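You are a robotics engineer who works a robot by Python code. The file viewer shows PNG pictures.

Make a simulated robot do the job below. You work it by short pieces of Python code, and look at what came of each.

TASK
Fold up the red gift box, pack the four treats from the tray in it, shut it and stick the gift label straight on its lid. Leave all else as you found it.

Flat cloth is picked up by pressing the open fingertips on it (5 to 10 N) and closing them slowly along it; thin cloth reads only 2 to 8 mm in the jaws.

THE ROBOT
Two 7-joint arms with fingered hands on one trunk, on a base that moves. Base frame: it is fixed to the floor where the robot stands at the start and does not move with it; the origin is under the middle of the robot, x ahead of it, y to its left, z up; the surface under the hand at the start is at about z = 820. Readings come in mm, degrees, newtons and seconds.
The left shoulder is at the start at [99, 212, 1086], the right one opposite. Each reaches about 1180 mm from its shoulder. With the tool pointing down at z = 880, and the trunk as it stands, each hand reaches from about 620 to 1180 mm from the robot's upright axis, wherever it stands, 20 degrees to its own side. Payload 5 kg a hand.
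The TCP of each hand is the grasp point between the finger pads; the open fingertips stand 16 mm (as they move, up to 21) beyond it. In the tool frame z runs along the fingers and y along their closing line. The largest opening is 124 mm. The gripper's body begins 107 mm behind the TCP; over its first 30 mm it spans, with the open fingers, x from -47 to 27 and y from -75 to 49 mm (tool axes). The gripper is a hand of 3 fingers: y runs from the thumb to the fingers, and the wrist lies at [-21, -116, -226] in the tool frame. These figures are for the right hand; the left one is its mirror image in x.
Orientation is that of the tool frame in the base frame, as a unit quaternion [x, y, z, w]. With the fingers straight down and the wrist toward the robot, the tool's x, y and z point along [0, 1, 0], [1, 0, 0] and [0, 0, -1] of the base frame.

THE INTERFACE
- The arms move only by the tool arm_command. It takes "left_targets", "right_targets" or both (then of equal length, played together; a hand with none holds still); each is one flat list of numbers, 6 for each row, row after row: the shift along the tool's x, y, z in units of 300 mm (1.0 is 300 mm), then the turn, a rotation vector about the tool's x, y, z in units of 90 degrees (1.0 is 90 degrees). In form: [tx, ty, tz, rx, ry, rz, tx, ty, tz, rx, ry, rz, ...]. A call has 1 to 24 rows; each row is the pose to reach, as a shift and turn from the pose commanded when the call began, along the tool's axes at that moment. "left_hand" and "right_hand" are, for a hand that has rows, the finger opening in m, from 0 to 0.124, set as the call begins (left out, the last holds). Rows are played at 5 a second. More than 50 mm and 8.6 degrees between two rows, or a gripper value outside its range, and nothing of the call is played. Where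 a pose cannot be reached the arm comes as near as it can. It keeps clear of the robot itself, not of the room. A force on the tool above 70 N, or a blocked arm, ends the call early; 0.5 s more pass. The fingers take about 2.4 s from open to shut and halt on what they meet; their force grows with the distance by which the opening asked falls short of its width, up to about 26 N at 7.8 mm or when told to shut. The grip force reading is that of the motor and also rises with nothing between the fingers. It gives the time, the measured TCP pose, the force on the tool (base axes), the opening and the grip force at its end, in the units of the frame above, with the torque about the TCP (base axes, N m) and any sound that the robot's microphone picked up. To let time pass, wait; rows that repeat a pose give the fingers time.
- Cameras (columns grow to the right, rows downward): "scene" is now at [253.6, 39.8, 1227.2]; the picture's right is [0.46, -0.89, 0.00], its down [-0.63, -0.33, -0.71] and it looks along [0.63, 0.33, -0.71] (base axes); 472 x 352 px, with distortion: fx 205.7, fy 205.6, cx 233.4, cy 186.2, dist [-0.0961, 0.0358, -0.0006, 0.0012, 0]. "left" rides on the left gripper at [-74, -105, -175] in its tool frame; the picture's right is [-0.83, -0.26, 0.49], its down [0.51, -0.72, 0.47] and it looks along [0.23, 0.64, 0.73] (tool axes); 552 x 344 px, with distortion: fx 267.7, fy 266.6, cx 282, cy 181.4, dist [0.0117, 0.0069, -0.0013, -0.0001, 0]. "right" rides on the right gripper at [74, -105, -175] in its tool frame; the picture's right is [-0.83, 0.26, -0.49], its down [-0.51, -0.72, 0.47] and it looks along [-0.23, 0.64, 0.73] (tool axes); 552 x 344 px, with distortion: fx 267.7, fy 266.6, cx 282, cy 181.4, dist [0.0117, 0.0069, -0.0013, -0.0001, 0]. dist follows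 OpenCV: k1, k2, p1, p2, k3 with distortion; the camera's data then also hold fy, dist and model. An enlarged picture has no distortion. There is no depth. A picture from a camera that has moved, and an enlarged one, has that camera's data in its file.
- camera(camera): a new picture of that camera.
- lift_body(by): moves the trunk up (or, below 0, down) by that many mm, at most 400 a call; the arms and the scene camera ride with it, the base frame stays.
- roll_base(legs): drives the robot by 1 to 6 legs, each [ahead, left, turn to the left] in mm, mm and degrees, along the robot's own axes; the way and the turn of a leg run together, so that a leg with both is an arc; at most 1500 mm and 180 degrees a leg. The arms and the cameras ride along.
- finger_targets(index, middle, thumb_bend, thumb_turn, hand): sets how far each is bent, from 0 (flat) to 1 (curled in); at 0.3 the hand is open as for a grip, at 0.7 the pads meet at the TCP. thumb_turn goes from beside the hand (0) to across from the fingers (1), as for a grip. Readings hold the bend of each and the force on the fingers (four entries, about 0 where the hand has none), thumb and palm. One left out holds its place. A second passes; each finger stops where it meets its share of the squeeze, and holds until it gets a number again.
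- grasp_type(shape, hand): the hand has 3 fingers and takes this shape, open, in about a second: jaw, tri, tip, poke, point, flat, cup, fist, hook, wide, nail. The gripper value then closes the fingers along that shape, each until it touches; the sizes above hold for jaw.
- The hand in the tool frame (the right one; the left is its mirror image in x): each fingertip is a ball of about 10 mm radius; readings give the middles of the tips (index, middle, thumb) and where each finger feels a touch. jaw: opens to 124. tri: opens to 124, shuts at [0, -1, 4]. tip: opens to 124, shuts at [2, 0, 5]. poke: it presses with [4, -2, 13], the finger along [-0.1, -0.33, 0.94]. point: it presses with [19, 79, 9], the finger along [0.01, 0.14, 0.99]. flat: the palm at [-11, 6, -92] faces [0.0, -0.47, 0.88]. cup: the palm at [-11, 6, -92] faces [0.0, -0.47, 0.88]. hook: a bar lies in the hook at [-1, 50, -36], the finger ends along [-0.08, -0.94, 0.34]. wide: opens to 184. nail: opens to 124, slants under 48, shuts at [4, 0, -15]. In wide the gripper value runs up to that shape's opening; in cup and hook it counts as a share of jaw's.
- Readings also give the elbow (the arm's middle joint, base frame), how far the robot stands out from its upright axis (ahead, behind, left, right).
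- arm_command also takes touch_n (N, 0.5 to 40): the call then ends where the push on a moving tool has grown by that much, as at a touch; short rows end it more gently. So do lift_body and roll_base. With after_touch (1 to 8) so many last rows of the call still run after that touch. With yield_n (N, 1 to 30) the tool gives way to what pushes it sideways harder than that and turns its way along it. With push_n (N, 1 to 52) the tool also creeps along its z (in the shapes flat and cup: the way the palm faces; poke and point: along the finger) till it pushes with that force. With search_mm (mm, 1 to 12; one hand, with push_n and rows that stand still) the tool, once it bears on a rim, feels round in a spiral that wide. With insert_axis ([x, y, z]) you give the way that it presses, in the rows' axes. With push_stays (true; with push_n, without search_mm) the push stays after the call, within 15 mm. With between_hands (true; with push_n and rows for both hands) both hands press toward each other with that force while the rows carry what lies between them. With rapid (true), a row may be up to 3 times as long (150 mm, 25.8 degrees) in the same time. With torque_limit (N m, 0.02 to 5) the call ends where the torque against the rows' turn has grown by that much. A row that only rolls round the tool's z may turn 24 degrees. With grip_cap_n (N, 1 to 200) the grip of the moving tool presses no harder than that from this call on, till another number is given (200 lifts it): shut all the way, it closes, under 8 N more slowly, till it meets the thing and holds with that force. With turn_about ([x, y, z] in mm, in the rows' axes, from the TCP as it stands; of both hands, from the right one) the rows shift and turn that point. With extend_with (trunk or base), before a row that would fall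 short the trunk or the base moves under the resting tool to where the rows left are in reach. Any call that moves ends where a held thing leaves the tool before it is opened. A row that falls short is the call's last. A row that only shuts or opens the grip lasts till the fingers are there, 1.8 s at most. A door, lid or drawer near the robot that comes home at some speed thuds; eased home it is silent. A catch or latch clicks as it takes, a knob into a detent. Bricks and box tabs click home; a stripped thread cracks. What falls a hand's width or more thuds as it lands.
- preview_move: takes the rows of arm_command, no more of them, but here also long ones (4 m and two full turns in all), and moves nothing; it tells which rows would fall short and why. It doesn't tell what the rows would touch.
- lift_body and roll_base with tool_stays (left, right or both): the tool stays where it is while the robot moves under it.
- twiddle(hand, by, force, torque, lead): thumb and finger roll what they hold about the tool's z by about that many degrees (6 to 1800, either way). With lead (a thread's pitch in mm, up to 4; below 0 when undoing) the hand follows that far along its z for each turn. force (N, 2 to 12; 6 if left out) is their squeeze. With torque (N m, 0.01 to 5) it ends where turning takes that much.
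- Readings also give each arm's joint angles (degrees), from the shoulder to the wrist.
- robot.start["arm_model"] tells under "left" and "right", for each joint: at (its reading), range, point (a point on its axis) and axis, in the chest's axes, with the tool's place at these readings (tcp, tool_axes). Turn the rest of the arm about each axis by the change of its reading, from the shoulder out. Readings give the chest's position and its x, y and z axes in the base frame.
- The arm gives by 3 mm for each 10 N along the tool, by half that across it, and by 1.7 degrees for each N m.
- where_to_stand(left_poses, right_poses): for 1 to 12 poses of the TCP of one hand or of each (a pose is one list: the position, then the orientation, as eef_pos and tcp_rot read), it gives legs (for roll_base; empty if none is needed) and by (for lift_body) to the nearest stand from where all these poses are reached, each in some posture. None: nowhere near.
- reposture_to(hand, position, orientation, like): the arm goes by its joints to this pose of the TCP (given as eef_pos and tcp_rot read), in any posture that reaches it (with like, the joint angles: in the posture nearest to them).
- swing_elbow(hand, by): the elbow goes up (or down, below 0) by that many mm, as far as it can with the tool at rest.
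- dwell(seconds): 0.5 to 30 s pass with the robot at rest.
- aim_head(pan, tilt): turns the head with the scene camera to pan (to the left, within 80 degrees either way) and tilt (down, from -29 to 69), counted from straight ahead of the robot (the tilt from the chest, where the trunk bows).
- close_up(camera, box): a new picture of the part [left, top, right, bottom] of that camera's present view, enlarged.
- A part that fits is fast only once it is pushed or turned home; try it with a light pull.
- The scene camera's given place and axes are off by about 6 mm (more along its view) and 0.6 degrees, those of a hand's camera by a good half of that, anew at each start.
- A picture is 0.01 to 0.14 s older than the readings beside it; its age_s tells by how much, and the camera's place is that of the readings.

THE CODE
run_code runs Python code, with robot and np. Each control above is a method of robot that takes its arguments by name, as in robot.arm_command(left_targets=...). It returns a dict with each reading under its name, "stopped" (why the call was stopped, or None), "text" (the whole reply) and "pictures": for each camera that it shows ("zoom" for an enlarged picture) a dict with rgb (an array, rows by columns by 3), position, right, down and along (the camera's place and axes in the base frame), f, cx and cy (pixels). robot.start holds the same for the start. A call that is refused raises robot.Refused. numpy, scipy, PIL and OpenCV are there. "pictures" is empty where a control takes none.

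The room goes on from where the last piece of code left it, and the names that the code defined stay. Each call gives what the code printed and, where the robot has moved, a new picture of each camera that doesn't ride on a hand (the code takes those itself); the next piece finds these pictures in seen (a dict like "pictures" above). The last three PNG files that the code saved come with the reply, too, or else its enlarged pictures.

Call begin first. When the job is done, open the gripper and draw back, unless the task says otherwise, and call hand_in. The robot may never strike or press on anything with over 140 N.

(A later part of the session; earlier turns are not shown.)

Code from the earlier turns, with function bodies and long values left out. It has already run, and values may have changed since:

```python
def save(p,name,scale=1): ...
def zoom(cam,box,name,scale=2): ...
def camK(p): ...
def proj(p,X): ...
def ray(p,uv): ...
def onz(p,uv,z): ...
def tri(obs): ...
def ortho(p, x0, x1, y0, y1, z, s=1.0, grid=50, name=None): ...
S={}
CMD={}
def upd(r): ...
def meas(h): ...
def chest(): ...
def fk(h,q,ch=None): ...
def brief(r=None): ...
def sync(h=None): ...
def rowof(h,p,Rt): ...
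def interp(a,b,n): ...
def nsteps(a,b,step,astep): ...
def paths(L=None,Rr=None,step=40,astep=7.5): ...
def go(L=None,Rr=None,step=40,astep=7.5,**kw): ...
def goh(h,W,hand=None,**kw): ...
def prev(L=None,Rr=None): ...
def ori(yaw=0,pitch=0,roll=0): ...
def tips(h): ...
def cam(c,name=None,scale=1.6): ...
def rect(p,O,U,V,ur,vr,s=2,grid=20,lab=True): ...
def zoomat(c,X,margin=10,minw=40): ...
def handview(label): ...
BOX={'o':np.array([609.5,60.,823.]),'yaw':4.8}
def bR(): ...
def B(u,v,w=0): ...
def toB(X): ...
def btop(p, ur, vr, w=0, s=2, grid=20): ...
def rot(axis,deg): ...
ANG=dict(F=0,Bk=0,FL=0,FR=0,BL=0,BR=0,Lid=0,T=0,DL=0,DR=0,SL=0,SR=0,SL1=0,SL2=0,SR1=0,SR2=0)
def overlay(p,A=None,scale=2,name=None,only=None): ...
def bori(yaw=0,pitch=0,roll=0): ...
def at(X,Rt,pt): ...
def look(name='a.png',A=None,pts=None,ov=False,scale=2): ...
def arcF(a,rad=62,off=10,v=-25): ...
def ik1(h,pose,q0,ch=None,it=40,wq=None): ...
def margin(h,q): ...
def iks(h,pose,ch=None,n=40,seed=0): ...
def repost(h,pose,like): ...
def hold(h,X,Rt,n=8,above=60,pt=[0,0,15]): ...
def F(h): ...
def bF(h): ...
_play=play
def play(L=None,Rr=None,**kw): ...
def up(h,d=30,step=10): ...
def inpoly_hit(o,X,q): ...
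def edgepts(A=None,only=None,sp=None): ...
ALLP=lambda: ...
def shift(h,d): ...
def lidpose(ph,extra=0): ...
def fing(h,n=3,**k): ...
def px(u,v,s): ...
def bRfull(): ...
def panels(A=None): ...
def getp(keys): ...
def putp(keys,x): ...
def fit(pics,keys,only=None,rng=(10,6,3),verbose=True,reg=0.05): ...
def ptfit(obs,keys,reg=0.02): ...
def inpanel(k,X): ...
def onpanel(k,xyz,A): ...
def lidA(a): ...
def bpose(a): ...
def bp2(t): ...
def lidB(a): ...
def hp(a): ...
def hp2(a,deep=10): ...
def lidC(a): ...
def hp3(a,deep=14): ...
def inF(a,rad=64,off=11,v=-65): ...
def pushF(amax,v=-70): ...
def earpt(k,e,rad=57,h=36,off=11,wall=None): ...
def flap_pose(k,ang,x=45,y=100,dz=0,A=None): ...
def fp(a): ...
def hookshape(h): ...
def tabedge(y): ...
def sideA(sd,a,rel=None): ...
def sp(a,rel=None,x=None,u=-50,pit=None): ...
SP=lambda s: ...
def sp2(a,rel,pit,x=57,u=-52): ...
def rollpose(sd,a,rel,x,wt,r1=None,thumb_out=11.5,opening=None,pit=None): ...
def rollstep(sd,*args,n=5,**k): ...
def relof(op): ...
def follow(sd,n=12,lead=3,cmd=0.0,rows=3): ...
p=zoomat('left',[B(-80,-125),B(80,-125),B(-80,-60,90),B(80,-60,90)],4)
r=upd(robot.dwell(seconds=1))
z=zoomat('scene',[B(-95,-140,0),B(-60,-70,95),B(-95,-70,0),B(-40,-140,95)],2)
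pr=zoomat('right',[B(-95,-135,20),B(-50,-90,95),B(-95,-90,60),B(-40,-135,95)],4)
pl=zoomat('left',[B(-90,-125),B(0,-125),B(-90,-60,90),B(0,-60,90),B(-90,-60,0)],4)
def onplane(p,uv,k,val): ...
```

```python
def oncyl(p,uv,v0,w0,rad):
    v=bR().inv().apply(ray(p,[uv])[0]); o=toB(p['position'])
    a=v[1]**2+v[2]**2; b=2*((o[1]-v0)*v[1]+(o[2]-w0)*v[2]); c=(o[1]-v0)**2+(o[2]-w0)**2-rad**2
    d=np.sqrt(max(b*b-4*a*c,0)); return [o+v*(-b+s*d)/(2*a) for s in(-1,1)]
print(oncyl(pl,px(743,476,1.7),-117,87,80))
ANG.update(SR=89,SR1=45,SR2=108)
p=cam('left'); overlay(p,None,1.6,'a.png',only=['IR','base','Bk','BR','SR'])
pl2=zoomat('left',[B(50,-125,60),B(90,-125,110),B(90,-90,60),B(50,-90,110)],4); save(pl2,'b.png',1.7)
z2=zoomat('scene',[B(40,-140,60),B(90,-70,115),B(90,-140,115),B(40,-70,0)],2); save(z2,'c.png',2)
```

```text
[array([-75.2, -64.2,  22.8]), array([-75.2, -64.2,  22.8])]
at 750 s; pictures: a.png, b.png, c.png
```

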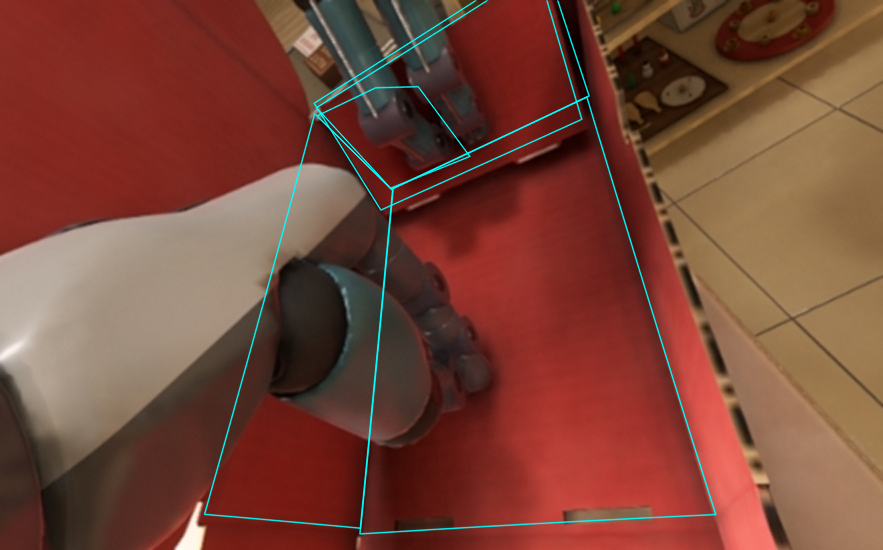

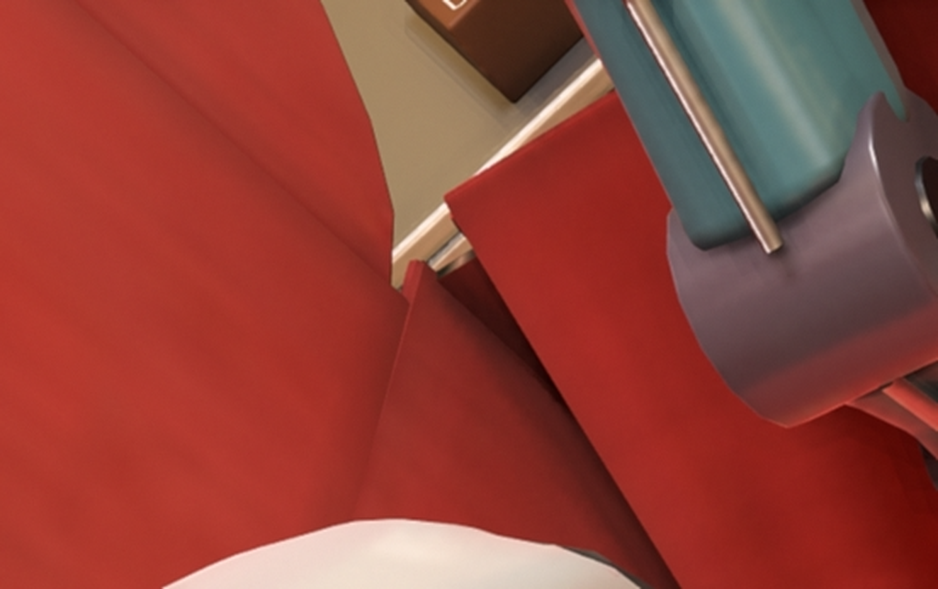

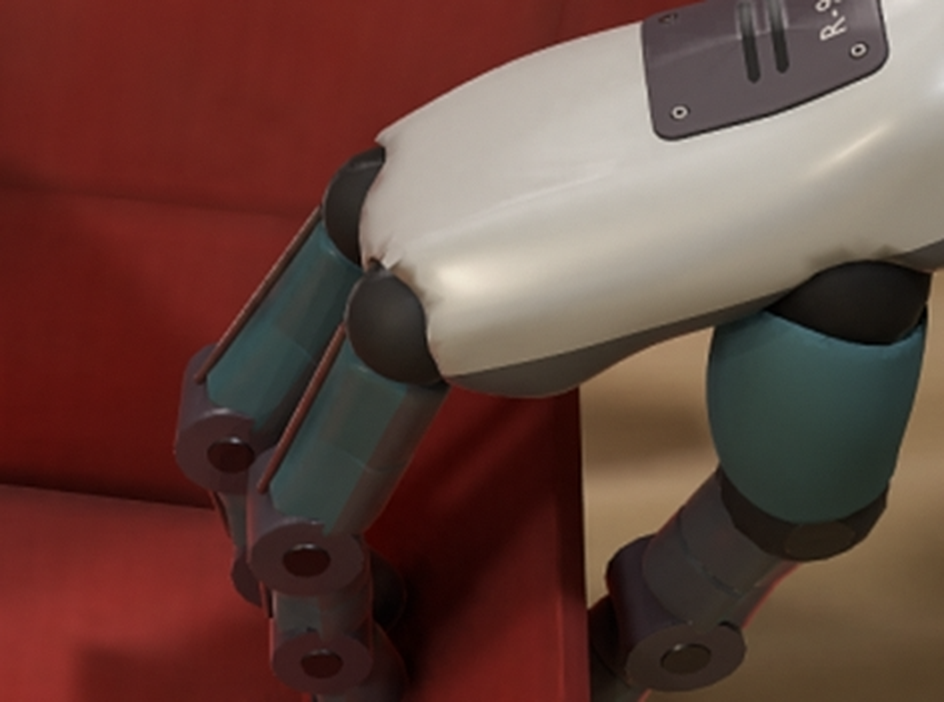

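```python
r=_play(None,[CMD['right']]*5,rh=0.0,grip_cap_n=6); print(S['right_gripper_force'])
up('left',115,15)
Lw=bori(-85,0); MT=np.array(S['left_fingertips'][1]); print(MT)
go(L=[at(B(-115,35,125),Lw,MT),at(B(-115,35,62),Lw,MT)],step=20,quiet=True)
ANG.update(F=84)
def measF(name='a.png'):
    z=zoomat('scene',[B(-100,130,0),B(-100,-130,0),B(-60,130,100),B(-60,-130,100)],2); fit([z],['x','y','yaw','F'],only=['F','FL','SL'],rng=(6,4,3)); overlay(z,None,2,name,only=['F','FL','SR','IR'])
measF()
for u in(-100,-96,-93,-90,-88):
    go(L=at(B(u,35,62),Lw,MT),step=2,quiet=True); upd(robot.dwell(seconds=0.5)); print(u,toB(tips('left')[1]),S['left_finger forces'],S['right_gripper_width'],S['right_finger forces'])
    if max(S['left_finger forces'])>4: break
measF('b.png')
z=zoomat('scene',[B(-95,-140,0),B(-60,-70,95),B(-95,-70,0),B(-40,-140,95)],2); save(z,'c.png',2)
```

```text
l p=[618.5  72.9 836.6] F=[ 0.1  0.8 17.7] w=0.0 ff=[0.1, 0.0, 0.0, 0.0, 0.0, 0.0] q=[93, 30, -74, 85, 90, -59, -37]
r p=[579.9 -91.1 870.7] F=[2.1 2.2 5.8] w=29.2 ff=[4.7, 4.3, 0.1, 0.0, 4.5, 0.1] q=[88, 54, -68, 98, 102, -60, -47]
  > right joints allow a turn about the tool's z of: [190.0, -140.0]
6.5
[15.8  5.7  5.4]
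{'x': 591.3, 'y': 17.7, 'yaw': -4.8, 'F': 84.2} n 78 med 0.37
-100 [-100.6   33.5   63.6] [0.1, 1.7, 0.1, 0.0, 0.0, 0.0] 29.8 [4.8, 2.4, 0.0, 0.0, 4.0, 0.0]
-96 [-95.3  33.4  64.5] [0.1, 2.1, 0.0, 0.0, 0.0, 0.0] 29.3 [4.9, 1.6, 0.0, 0.0, 4.5, 0.0]
-93 [-92.5  33.5  64.2] [0.0, 2.5, 0.0, 0.1, 0.0, 0.0] 29.1 [4.8, 1.4, 0.0, 0.1, 4.7, 0.0]
-90 [-89.2  33.   63.6] [0.1, 2.4, 0.1, 0.0, 0.0, 0.0] 29.0 [4.8, 1.0, 0.1, 0.0, 4.4, 0.1]
-88 [-88.1  33.8  64.4] [0.0, 2.7, 0.0, 0.0, 0.0, 0.0] 29.3 [4.9, 0.9, 0.0, 0.1, 4.5, 0.0]
{'x': 597.0, 'y': 19.4, 'yaw': -6.5, 'F': 83.4} n 60 med 0.37
at 763 s; pictures: scene, a.png, b.png, c.png
```

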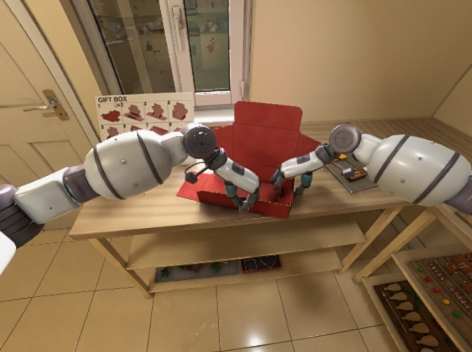

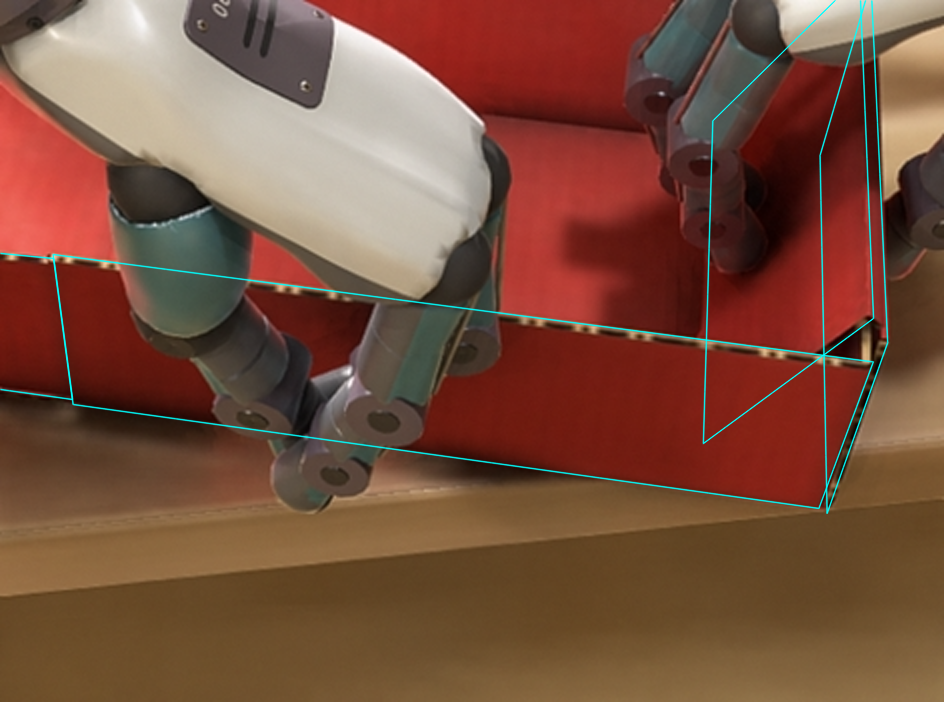

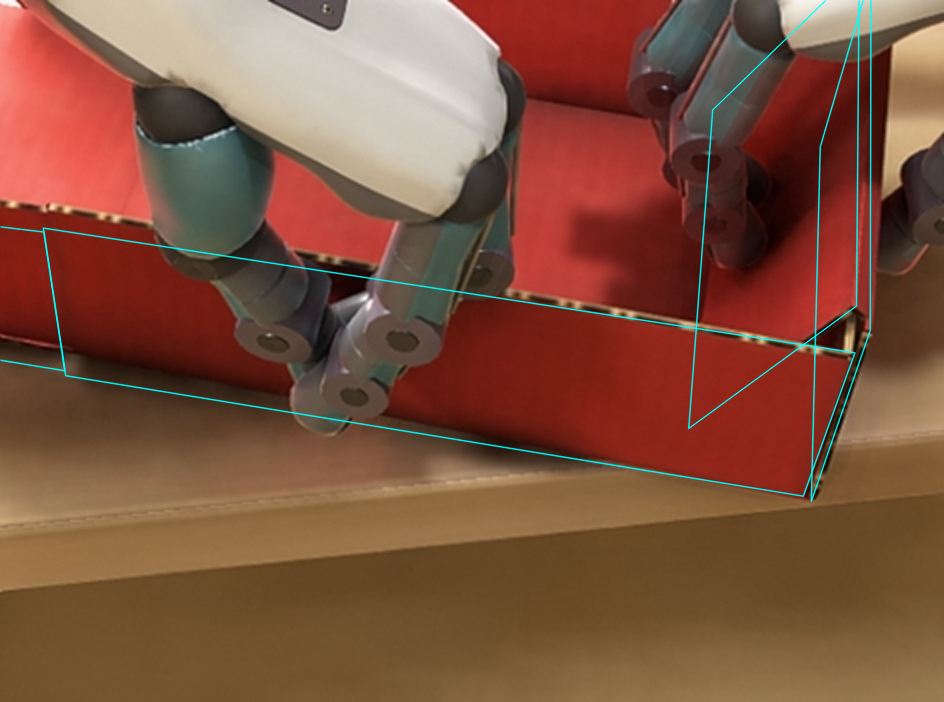

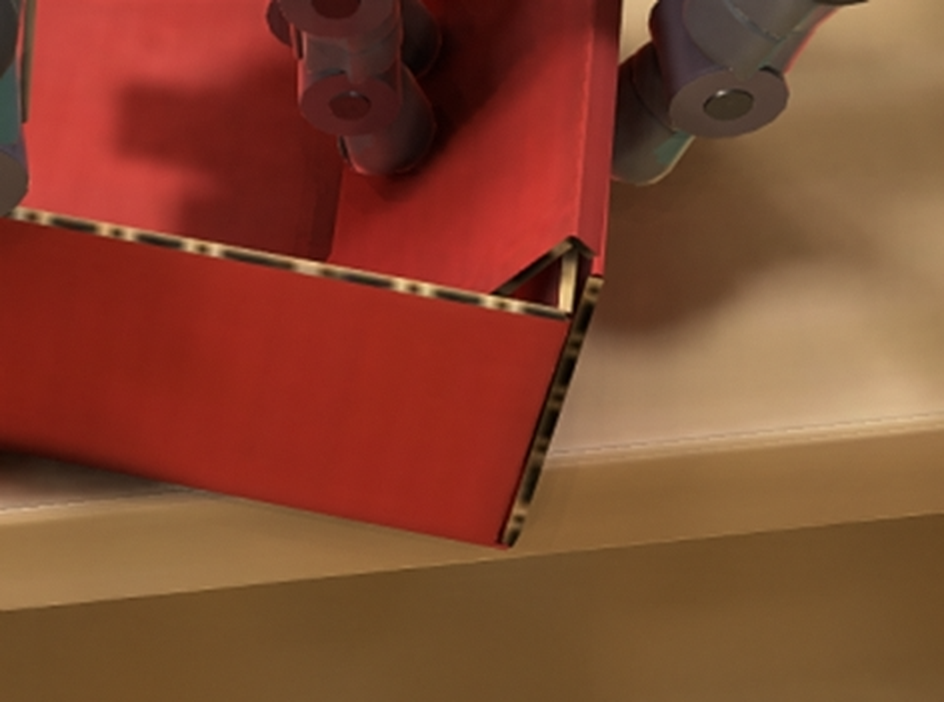

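```python
go(L=[at(B(-125,35,64),Lw,MT),at(B(-125,60,140),Lw,MT),(B(-130,200,200),bori(-40,10))],step=15,quiet=True)
BOX['yaw']=-9.5; BOX['o']=np.array([603,20,822.])
z=zoomat('scene',ALLP()+[B(80,0,330)],2); fit([z],['x','y','yaw'],only=['F','FL','SL','IL','BL','Bk'],rng=(10,6,4)); fit([z],['x','y','yaw','F','Bk','Lid','DR'],only=['F','FL','SL','IL','BL','Bk','Lid','DL','DR','T'],rng=(6,4,3)); overlay(z,None,2,'a.png')
sync('right')
r=_play(None,[CMD['right']]*5,rh=0.05,grip_cap_n=200,quiet=True)
go(Rr=[(CMD['right'][0]+bR().apply([0,0,25]),bori(90,12))],rh=0.08,step=4,quiet=True)
go(Rr=[(B(0,-135,130),bori(90,25)),(B(-20,-200,200),bori(80,25))],step=8,quiet=True)
ANG.update(SR=70,SR1=25,SR2=70)
z=zoomat('scene',ALLP()+[B(80,0,330)],2); z2=zoomat('scene',SP(-1),2)
fit([z],['x','y','yaw','F','Bk','Lid'],only=['F','FL','SL','IL','BL','Bk','Lid','DL','DR','T'],rng=(8,4,3)); fit([z2],['SR','SR2'],only=['SR','IR'],rng=(20,10,5)); overlay(z,None,2,'b.png'); overlay(z2,None,2,'c.png');
```

```text
{'x': 599.7, 'y': 14.1, 'yaw': -9.3} n 319 med 0.5
{'x': 600.4, 'y': 14.8, 'yaw': -9.0, 'F': 82.6, 'Bk': 85.9, 'Lid': -0.5, 'DR': -6.9} n 450 med 0.44
{'x': 599.0, 'y': 12.6, 'yaw': -8.9, 'F': 82.8, 'Bk': 85.3, 'Lid': 0.2} n 445 med 0.08
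{'SR': 83.8, 'SR2': 87.7} n 115 med 0.7
at 778 s; pictures: scene, a.png, b.png, c.png
```

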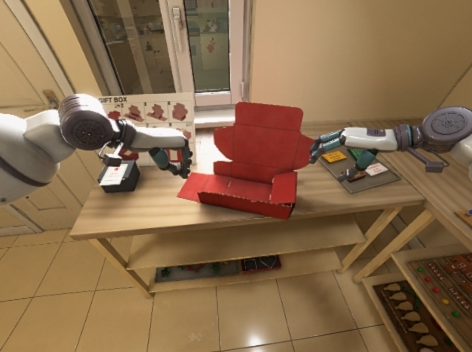

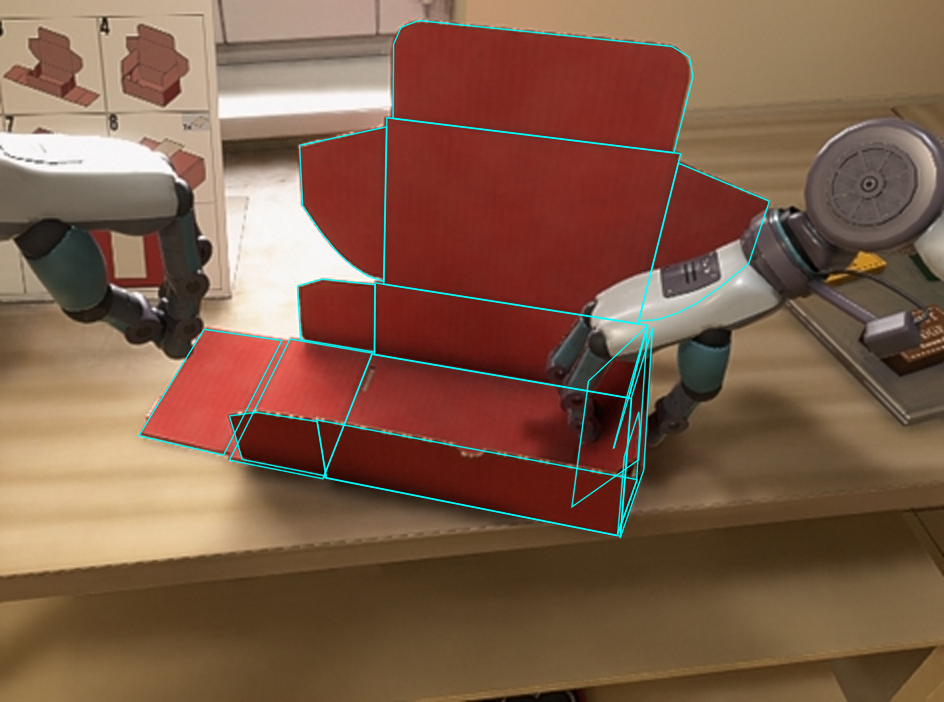

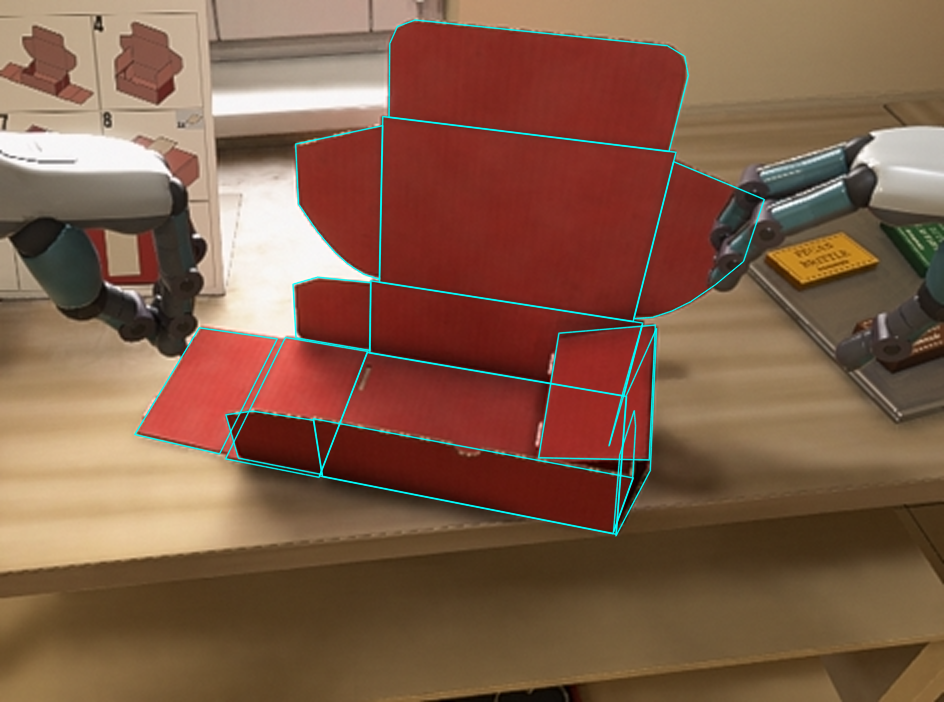

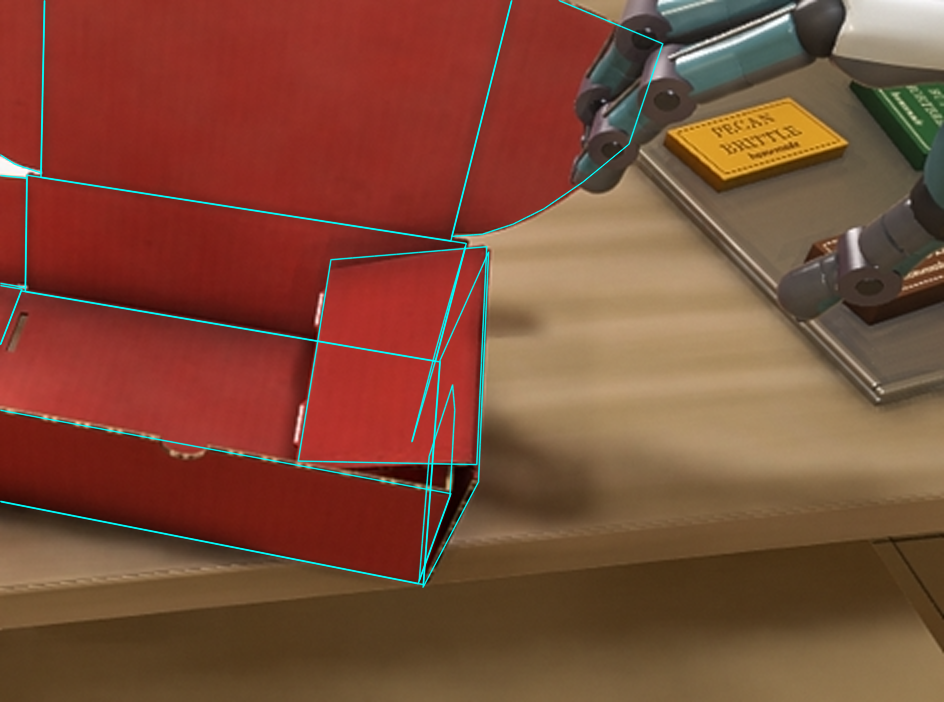

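```python
go(Rr=(B(40,-270,170),bori(100,30)),quiet=True)
upd(robot.grasp_type(shape='point',hand='right')); upd(robot.dwell(seconds=1.5)); PT=np.array(S['right_fingertips'][0])
Rq=bori(108,30); Lw=bori(-85,0); MT=np.array(S['left_fingertips'][1])
W=[at(B(125,-170,90),Rq,PT),at(B(112,-130,55),Rq,PT),at(B(106,-90,52),Rq,PT)]
WL=[at(B(-120,0,130),Lw,MT),at(B(-115,-80,110),Lw,MT),at(B(-110,-80,52),Lw,MT)]
t=prev(L=WL,Rr=W)
print(W[0][0]+Rq.apply([20,-45,-65]),W[0][0]+Rq.apply([74,-105,-175]),W[1][0]+Rq.apply([20,-45,-65]))
if 'every row' in t:
    r=go(L=WL,Rr=W,step=15,touch_n=3)
    ul,ur=-110,106
    for i in range(16):
        fl=sum(S['left_finger forces'][:2])+S['left_finger forces'][4]; fr=sum(S['right_finger forces'][:2])+S['right_finger forces'][4]
        print(ul,ur,round(fl,1),round(fr,1),toB(tips('left')[1]),toB(tips('right')[0]))
        if min(fl,fr)>1.6: break
        if fl<=fr+0.3: ul+=2
        if fr<=fl+0.3: ur-=2
        _play([at(B(ul,-80,52),Lw,MT)]*3,[at(B(ur,-90,52),Rq,PT)]*3,quiet=True)
    ANG.update(F=90,Bk=90)
    z=zoomat('scene',ALLP()+[B(80,0,330)],2); fit([z],['x','y','yaw','F','Bk','Lid'],only=['F','FL','SL','IL','BL','Bk','Lid','DL','DR','T'],rng=(8,4,3)); overlay(z,None,2,'a.png')
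```

```text
every row is in reach
[ 717.1 -310.9  907. ] [ 680.7 -425.1  972.3] [ 710.5 -269.4  872. ]
l p=[464.3 -44.1 882.7] F=[ 0.4 -1.1  0.2] w=0.0 ff=[0.0, 0.0, 0.1, 0.1, 0.1, 0.0] q=[94, 27, -77, 104, 86, -63, -28]
r p=[ 719.8 -153.3  834.9] F=[-0.3  0.2 -0.7] w=0.0 ff=[0.0, 0.1, 0.0, 0.0, 0.1, 0.0] q=[87, 34, -55, 41, 128, -89, -98]
  > left joints allow a turn about the tool's z of: [160.0, -170.0]
  > right joints allow a turn about the tool's z of: [260.0, -20.0]
-110 106 0.1 0.2 [-107.9  -81.3   55.3] [106.5 -88.1  52.1]
-108 104 0.3 0.0 [-107.   -79.9   51.9] [104.  -89.1  51.9]
-108 102 0.0 0.1 [-107.3  -80.5   51.8] [102.5 -88.5  53.2]
-106 100 0.2 0.3 [-105.7  -79.9   51.1] [100.6 -88.   52.3]
-104 98 0.2 0.2 [-102.9  -80.    50.7] [ 98.3 -88.9  52.3]
-102 96 0.5 0.7 [-101.5  -79.9   50.8] [ 98.1 -87.8  51.5]
-100 94 0.2 0.6 [-100.2  -79.4   51.2] [ 95.5 -87.2  51.6]
-98 94 0.6 0.9 [-97.3 -79.6  51.6] [ 94.1 -87.3  52.6]
-96 92 0.8 0.9 [-95.6 -79.3  50.9] [ 91.8 -88.3  52.9]
-94 90 0.8 0.8 [-93.6 -78.2  51.2] [ 90.2 -88.7  52.8]
-92 88 1.3 1.5 [-93.1 -79.4  51.3] [ 89.4 -87.9  51.6]
-90 86 3.4 2.9 [-90.6 -80.   50.4] [ 88.2 -89.5  52.3]
{'x': 596.9, 'y': 12.6, 'yaw': -8.5, 'F': 92.1, 'Bk': 93.6, 'Lid': -3.0} n 403 med 0.46
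at 804 s; pictures: scene, a.png
```

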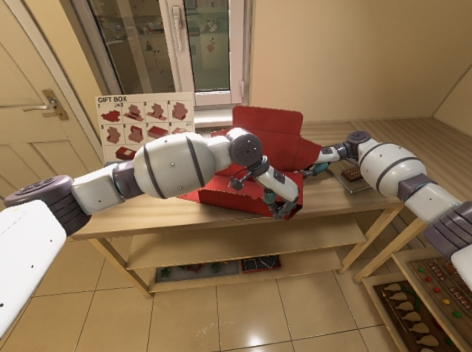

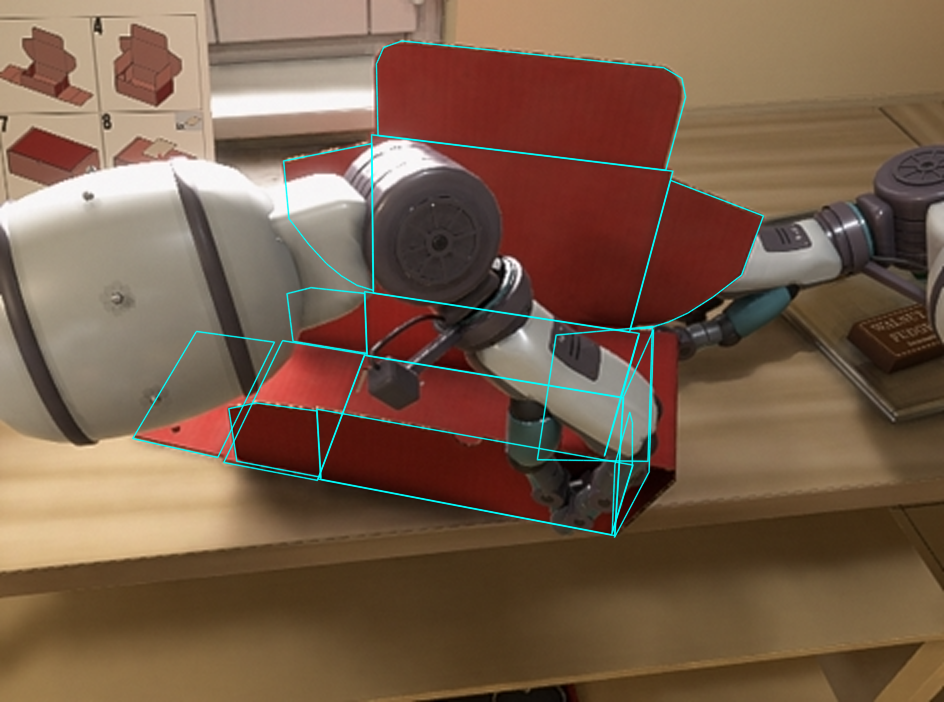

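```python
for i in range(3):
    upd(robot.dwell(seconds=30)); print(S['left_finger forces'],S['right_finger forces'])
go(L=at(B(-104,-80,52),Lw,MT),Rr=at(B(100,-90,52),Rq,PT),step=3,quiet=True)
go(L=at(B(-115,-80,54),Lw,MT),Rr=at(B(112,-92,54),Rq,PT),step=5,quiet=True)
WALLS=['F','FL','SL','IL','BL','Bk','Lid','DL','DR','T']
for i in range(3):
    z=zoomat('scene',ALLP()+[B(80,0,330)],2); fit([z],['x','y','yaw','F','Bk','Lid'],only=WALLS,rng=(6,4,3))
    if i<2: upd(robot.dwell(seconds=10))
overlay(z,None,2,'a.png');
```

```text
[0.0, 4.8, 0.0, 0.0, 0.0, 0.1] [5.0, 0.0, 0.0, 0.1, 0.1, 0.1]
[0.0, 4.6, 0.0, 0.0, 0.0, 0.1] [4.7, 0.1, 0.0, 0.0, 0.0, 0.0]
[0.1, 4.6, 0.0, 0.0, 0.1, 0.0] [4.8, 0.1, 0.0, 0.1, 0.0, 0.0]
{'x': 594.2, 'y': 13.0, 'yaw': -8.1, 'F': 85.9, 'Bk': 93.1, 'Lid': -3.2} n 313 med 0.46
{'x': 594.3, 'y': 12.8, 'yaw': -8.0, 'F': 85.4, 'Bk': 93.5, 'Lid': -3.9} n 320 med 0.46
{'x': 594.4, 'y': 12.8, 'yaw': -8.0, 'F': 85.4, 'Bk': 93.6, 'Lid': -4.1} n 322 med 0.45
at 917 s; pictures: scene, a.png
```

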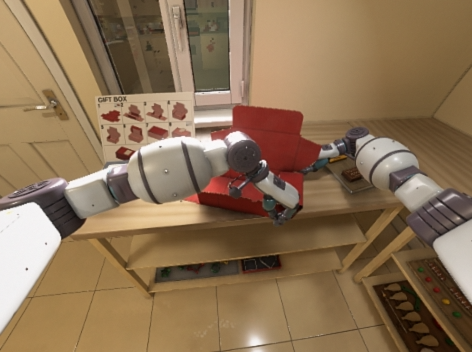

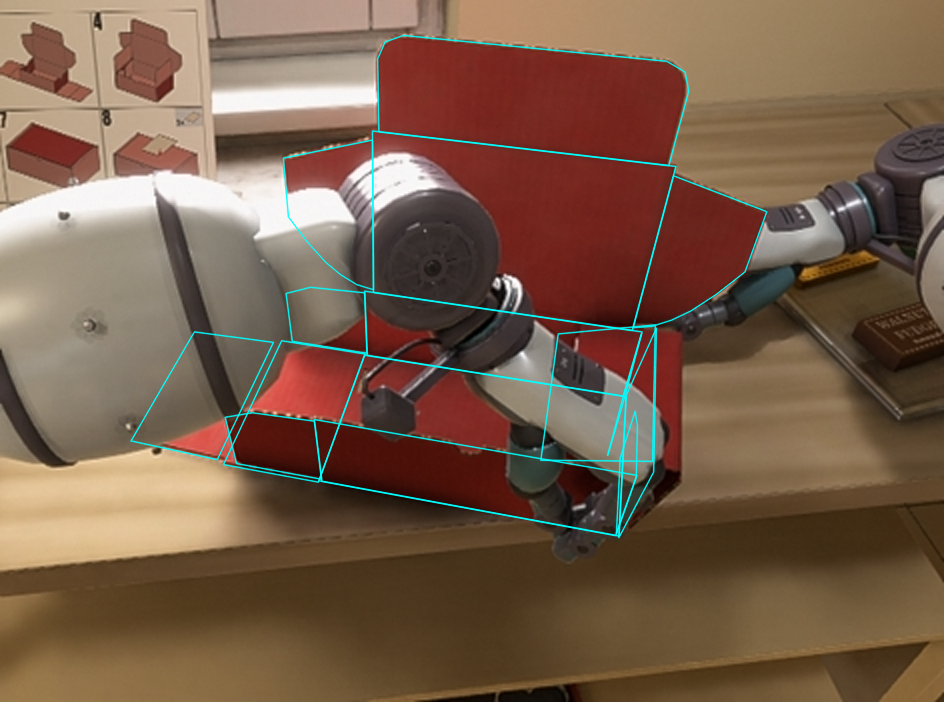

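```python
go(L=[at(B(-125,-80,125),Lw,MT),(B(-130,140,190),bori(-30,10))],Rr=[at(B(125,-170,80),Rq,PT),(B(30,-280,170),bori(95,30))],step=20,quiet=True)
upd(robot.grasp_type(shape='jaw',hand='right'))
ANG.update(SR=68,SR1=25,SR2=85)
z=zoomat('scene',ALLP()+[B(80,0,330)],2); z2=zoomat('scene',SP(-1),2); pl=cam('left'); pr=cam('right')
fit([z,pl],['x','y','yaw','F','Bk','Lid'],only=WALLS,rng=(8,4,3)); fit([z2],['SR','SR2'],only=['SR','IR'],rng=(20,10,5)); overlay(z,None,2,'a.png'); overlay(z2,None,2,'b.png'); overlay(pr,None,1.6,'c.png');
```

```text
{'x': 592.8, 'y': 13.3, 'yaw': -8.5, 'F': 86.7, 'Bk': 91.7, 'Lid': -1.6} n 741 med 0.47
{'SR': 70.2, 'SR2': 85.5} n 94 med 0.97
at 922 s; pictures: scene, a.png, b.png, c.png
```

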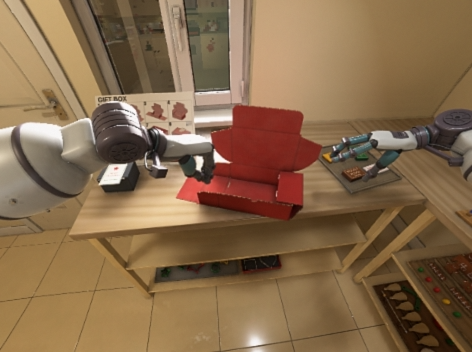

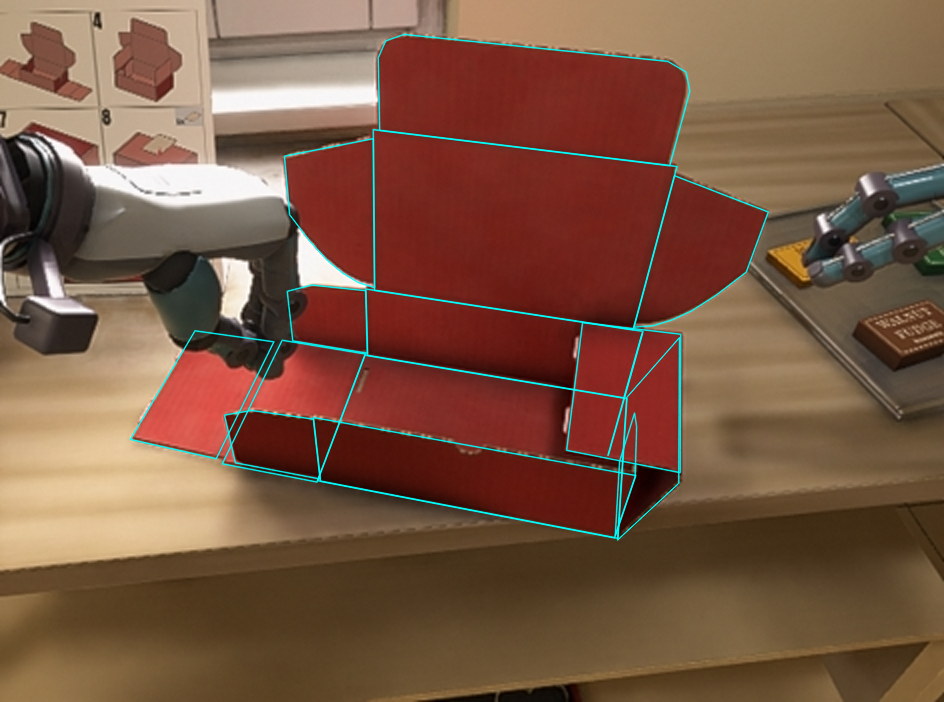

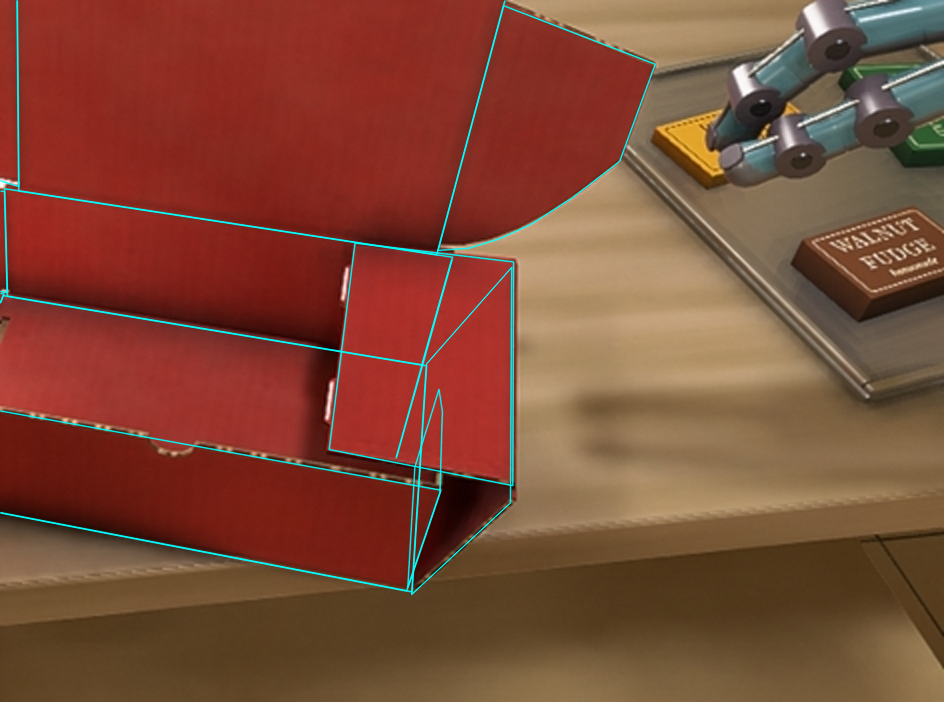

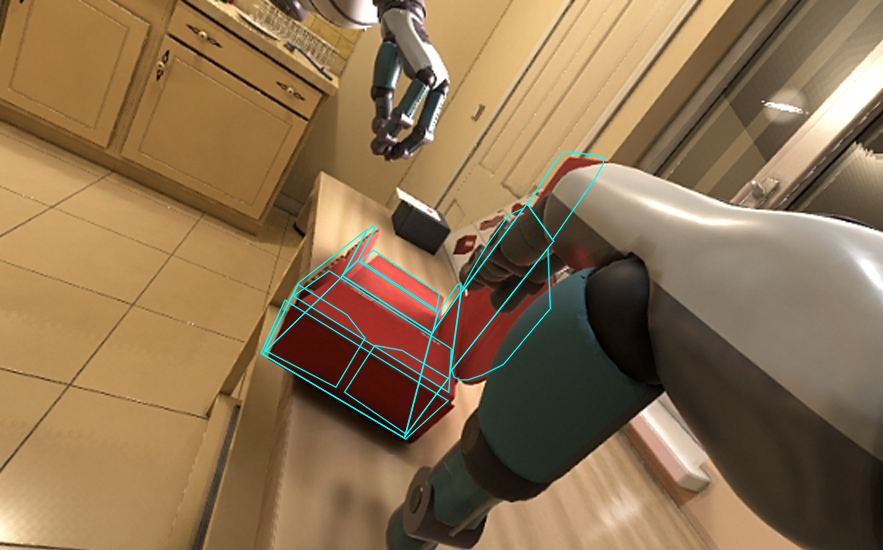

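```python
Lp=bori(0,8)
go(L=[(B(-83,45,150),Lp)],lh=0.045,quiet=True); play(L=[CMD['left']]*3,quiet=True)
r=go(L=(B(-81.5,45,48),Lp),step=10,touch_n=3,quiet=True)
r=play(L=[CMD['left']]*8,lh=0.0,grip_cap_n=22,quiet=True); print(toB(tips('left')))
def measF(name=None):
    z=zoomat('scene',[B(-100,0,0),B(-100,-160,0),B(90,0,200),B(90,-190,200)],2); fit([z],['x','y','yaw','F','Bk'],only=['F','Bk','Lid','DR','T','base'],rng=(6,4,3))
    if name: overlay(z,None,2,name)
    return z
for i in range(6):
    _play(interp(CMD['left'],shift('left',[0,0,-1.5]),2),None,quiet=True); upd(robot.dwell(seconds=0.5)); print(bF('left'),S['left_mean force'])
    if S['left_mean force'][2]>5: break
measF()
_play(interp(CMD['left'],(shift('left',[4,0,0])[0],bori(0,4)),5),None,quiet=True); upd(robot.dwell(seconds=0.5)); print(bF('left'),S['left_mean force'],toB(tips('left')))
ANG['F']=90; z=measF('a.png')
z=zoomat('scene',[B(-95,-160,0),B(-60,-70,95),B(-95,-70,0),B(-40,-160,95)],2); overlay(z,None,2,'b.png',only=['F','FR'])
p=cam('left'); overlay(p,None,1.6,'c.png');
```

```text
[[-70.4  40.6  43.9]
 [-69.7  63.5  45.4]
 [-89.1  48.4  44.3]]
[1.  0.1 2.4] [0.2, 0.16, 2.81]
[ 0.5 -0.   4.2] [0.36, 0.0, 4.54]
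[0.2 0.4 8.4] [0.63, 0.84, 7.97]
{'x': 591.0, 'y': 13.1, 'yaw': -8.1, 'F': 87.6, 'Bk': 90.7} n 201 med 0.51
[-0.6  0.7  8.2] [-0.63, 1.57, 8.78] [[-66.8  39.6  41.2]
 [-66.5  64.2  42.8]
 [-84.9  49.1  42.4]]
{'x': 591.3, 'y': 13.3, 'yaw': -8.2, 'F': 90.9, 'Bk': 90.7} n 192 med 0.47
at 940 s; pictures: scene, a.png, b.png, c.png
```

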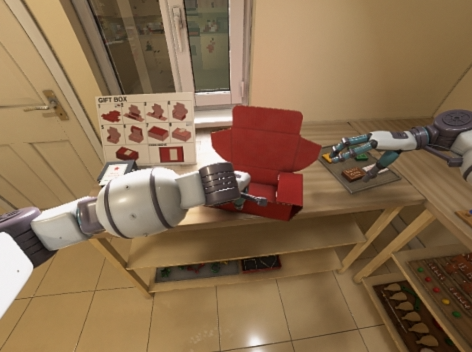

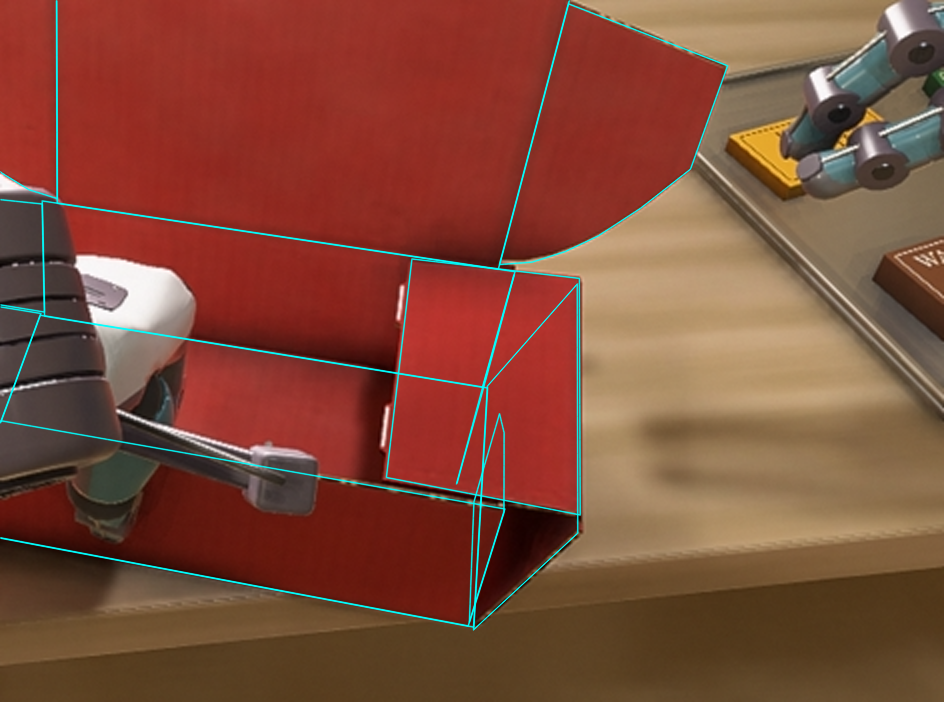

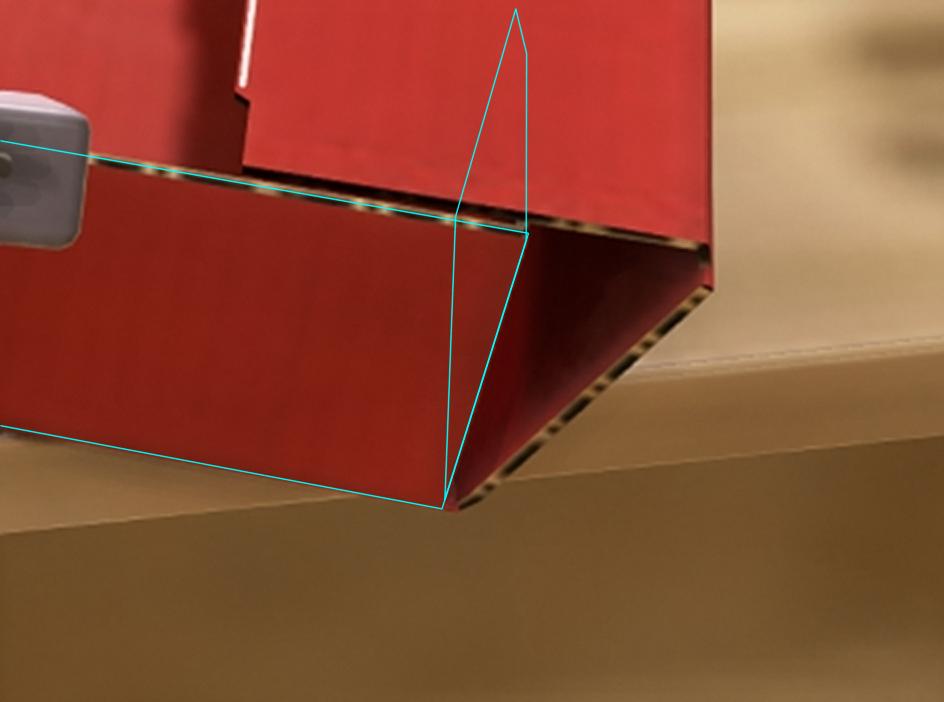

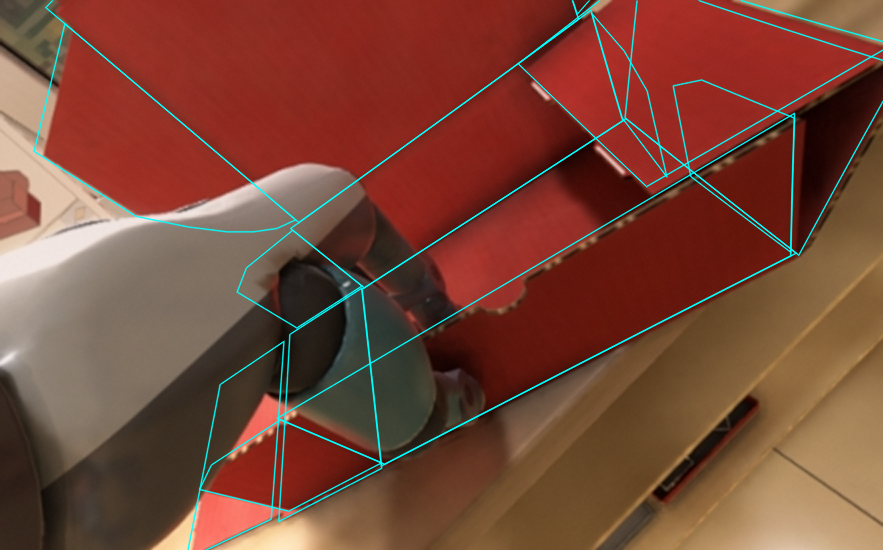

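```python
play(Rr=[CMD['right']]*8,rh=0.058,quiet=True); op=S['right_gripper_width']; print(op)
def thpose(sd,a,wt,pit,op,out=11.5,dz=0):
    sv=1 if sd=='L' else -1
    return at(onpanel('S'+sd,[wt,0,-out],{'S'+sd:a})+[0,0,dz],bori(-90*sv,pit),[sv*3.5,-(op/2+10),4])
W=[thpose('R',66,49,48,op,out=25,dz=40),thpose('R',66,49,48,op,out=14)]
prev(Rr=W)
r=go(Rr=W,step=12,touch_n=3,quiet=True); print(toB(tips('right')),S['right_finger forces'])
for a,pit in((74,44),(82,38),(88,33),(91,28)):
    r=go(Rr=thpose('R',a,49,pit,op),step=3,astep=2,quiet=True); print(a,bF('right'),S['right_finger forces'],toB(tips('right'))[[0,2]].round().tolist())
ANG.update(SR=90,SR1=35,SR2=80)
def corner(name):
    z=zoomat('scene',[B(-95,-140,0),B(-60,-70,95),B(-95,-70,0),B(-40,-140,95)],2); save(z,name,2)
corner('a.png')
follow('R',4)
corner('b.png')
p=cam('left','c.png')
```

```text
57.1
every row is in reach
[[ -13.  -102.9   96.2]
 [  10.8 -101.8   95.8]
 [  -4.2 -154.7   38.2]] [0.1, 0.0, 0.1, 0.0, 0.1, 0.0]
74 [ 0.5 -0.5 -1.7] [0.0, 0.0, 0.0, 0.1, 0.4, 0.1] [[-12.0, -92.0, 95.0], [-3.0, -147.0, 41.0]]
82 [0.2 0.2 0.3] [0.1, 0.0, 0.0, 0.1, 0.8, 0.0] [[-12.0, -80.0, 94.0], [-3.0, -141.0, 46.0]]
88 [-0.2 -1.1  0.3] [0.0, 0.0, 0.0, 0.0, 1.0, 0.0] [[-14.0, -70.0, 90.0], [-5.0, -134.0, 48.0]]
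91 [-0.  -0.5 -0.1] [0.0, 0.0, 0.0, 0.0, 0.7, 0.1] [[-14.0, -65.0, 85.0], [-4.0, -133.0, 48.0]]
0 43.8 4.4 F [-1.2 -0.8  0.6] [0.1, 0.4, 0.1, 0.1, 1.0, 0.1] [[-13.0, -70.0, 67.0], [-4.0, -137.0, 46.0]]
1 13.2 26.4 F [ 4.5 -9.3  3. ] [8.0, 1.8, 0.0, 0.0, 19.8, 0.0] [[-10.0, -101.0, 55.0], [0.0, -124.0, 50.0]]
at 961 s; pictures: scene, a.png, b.png, c.png
```

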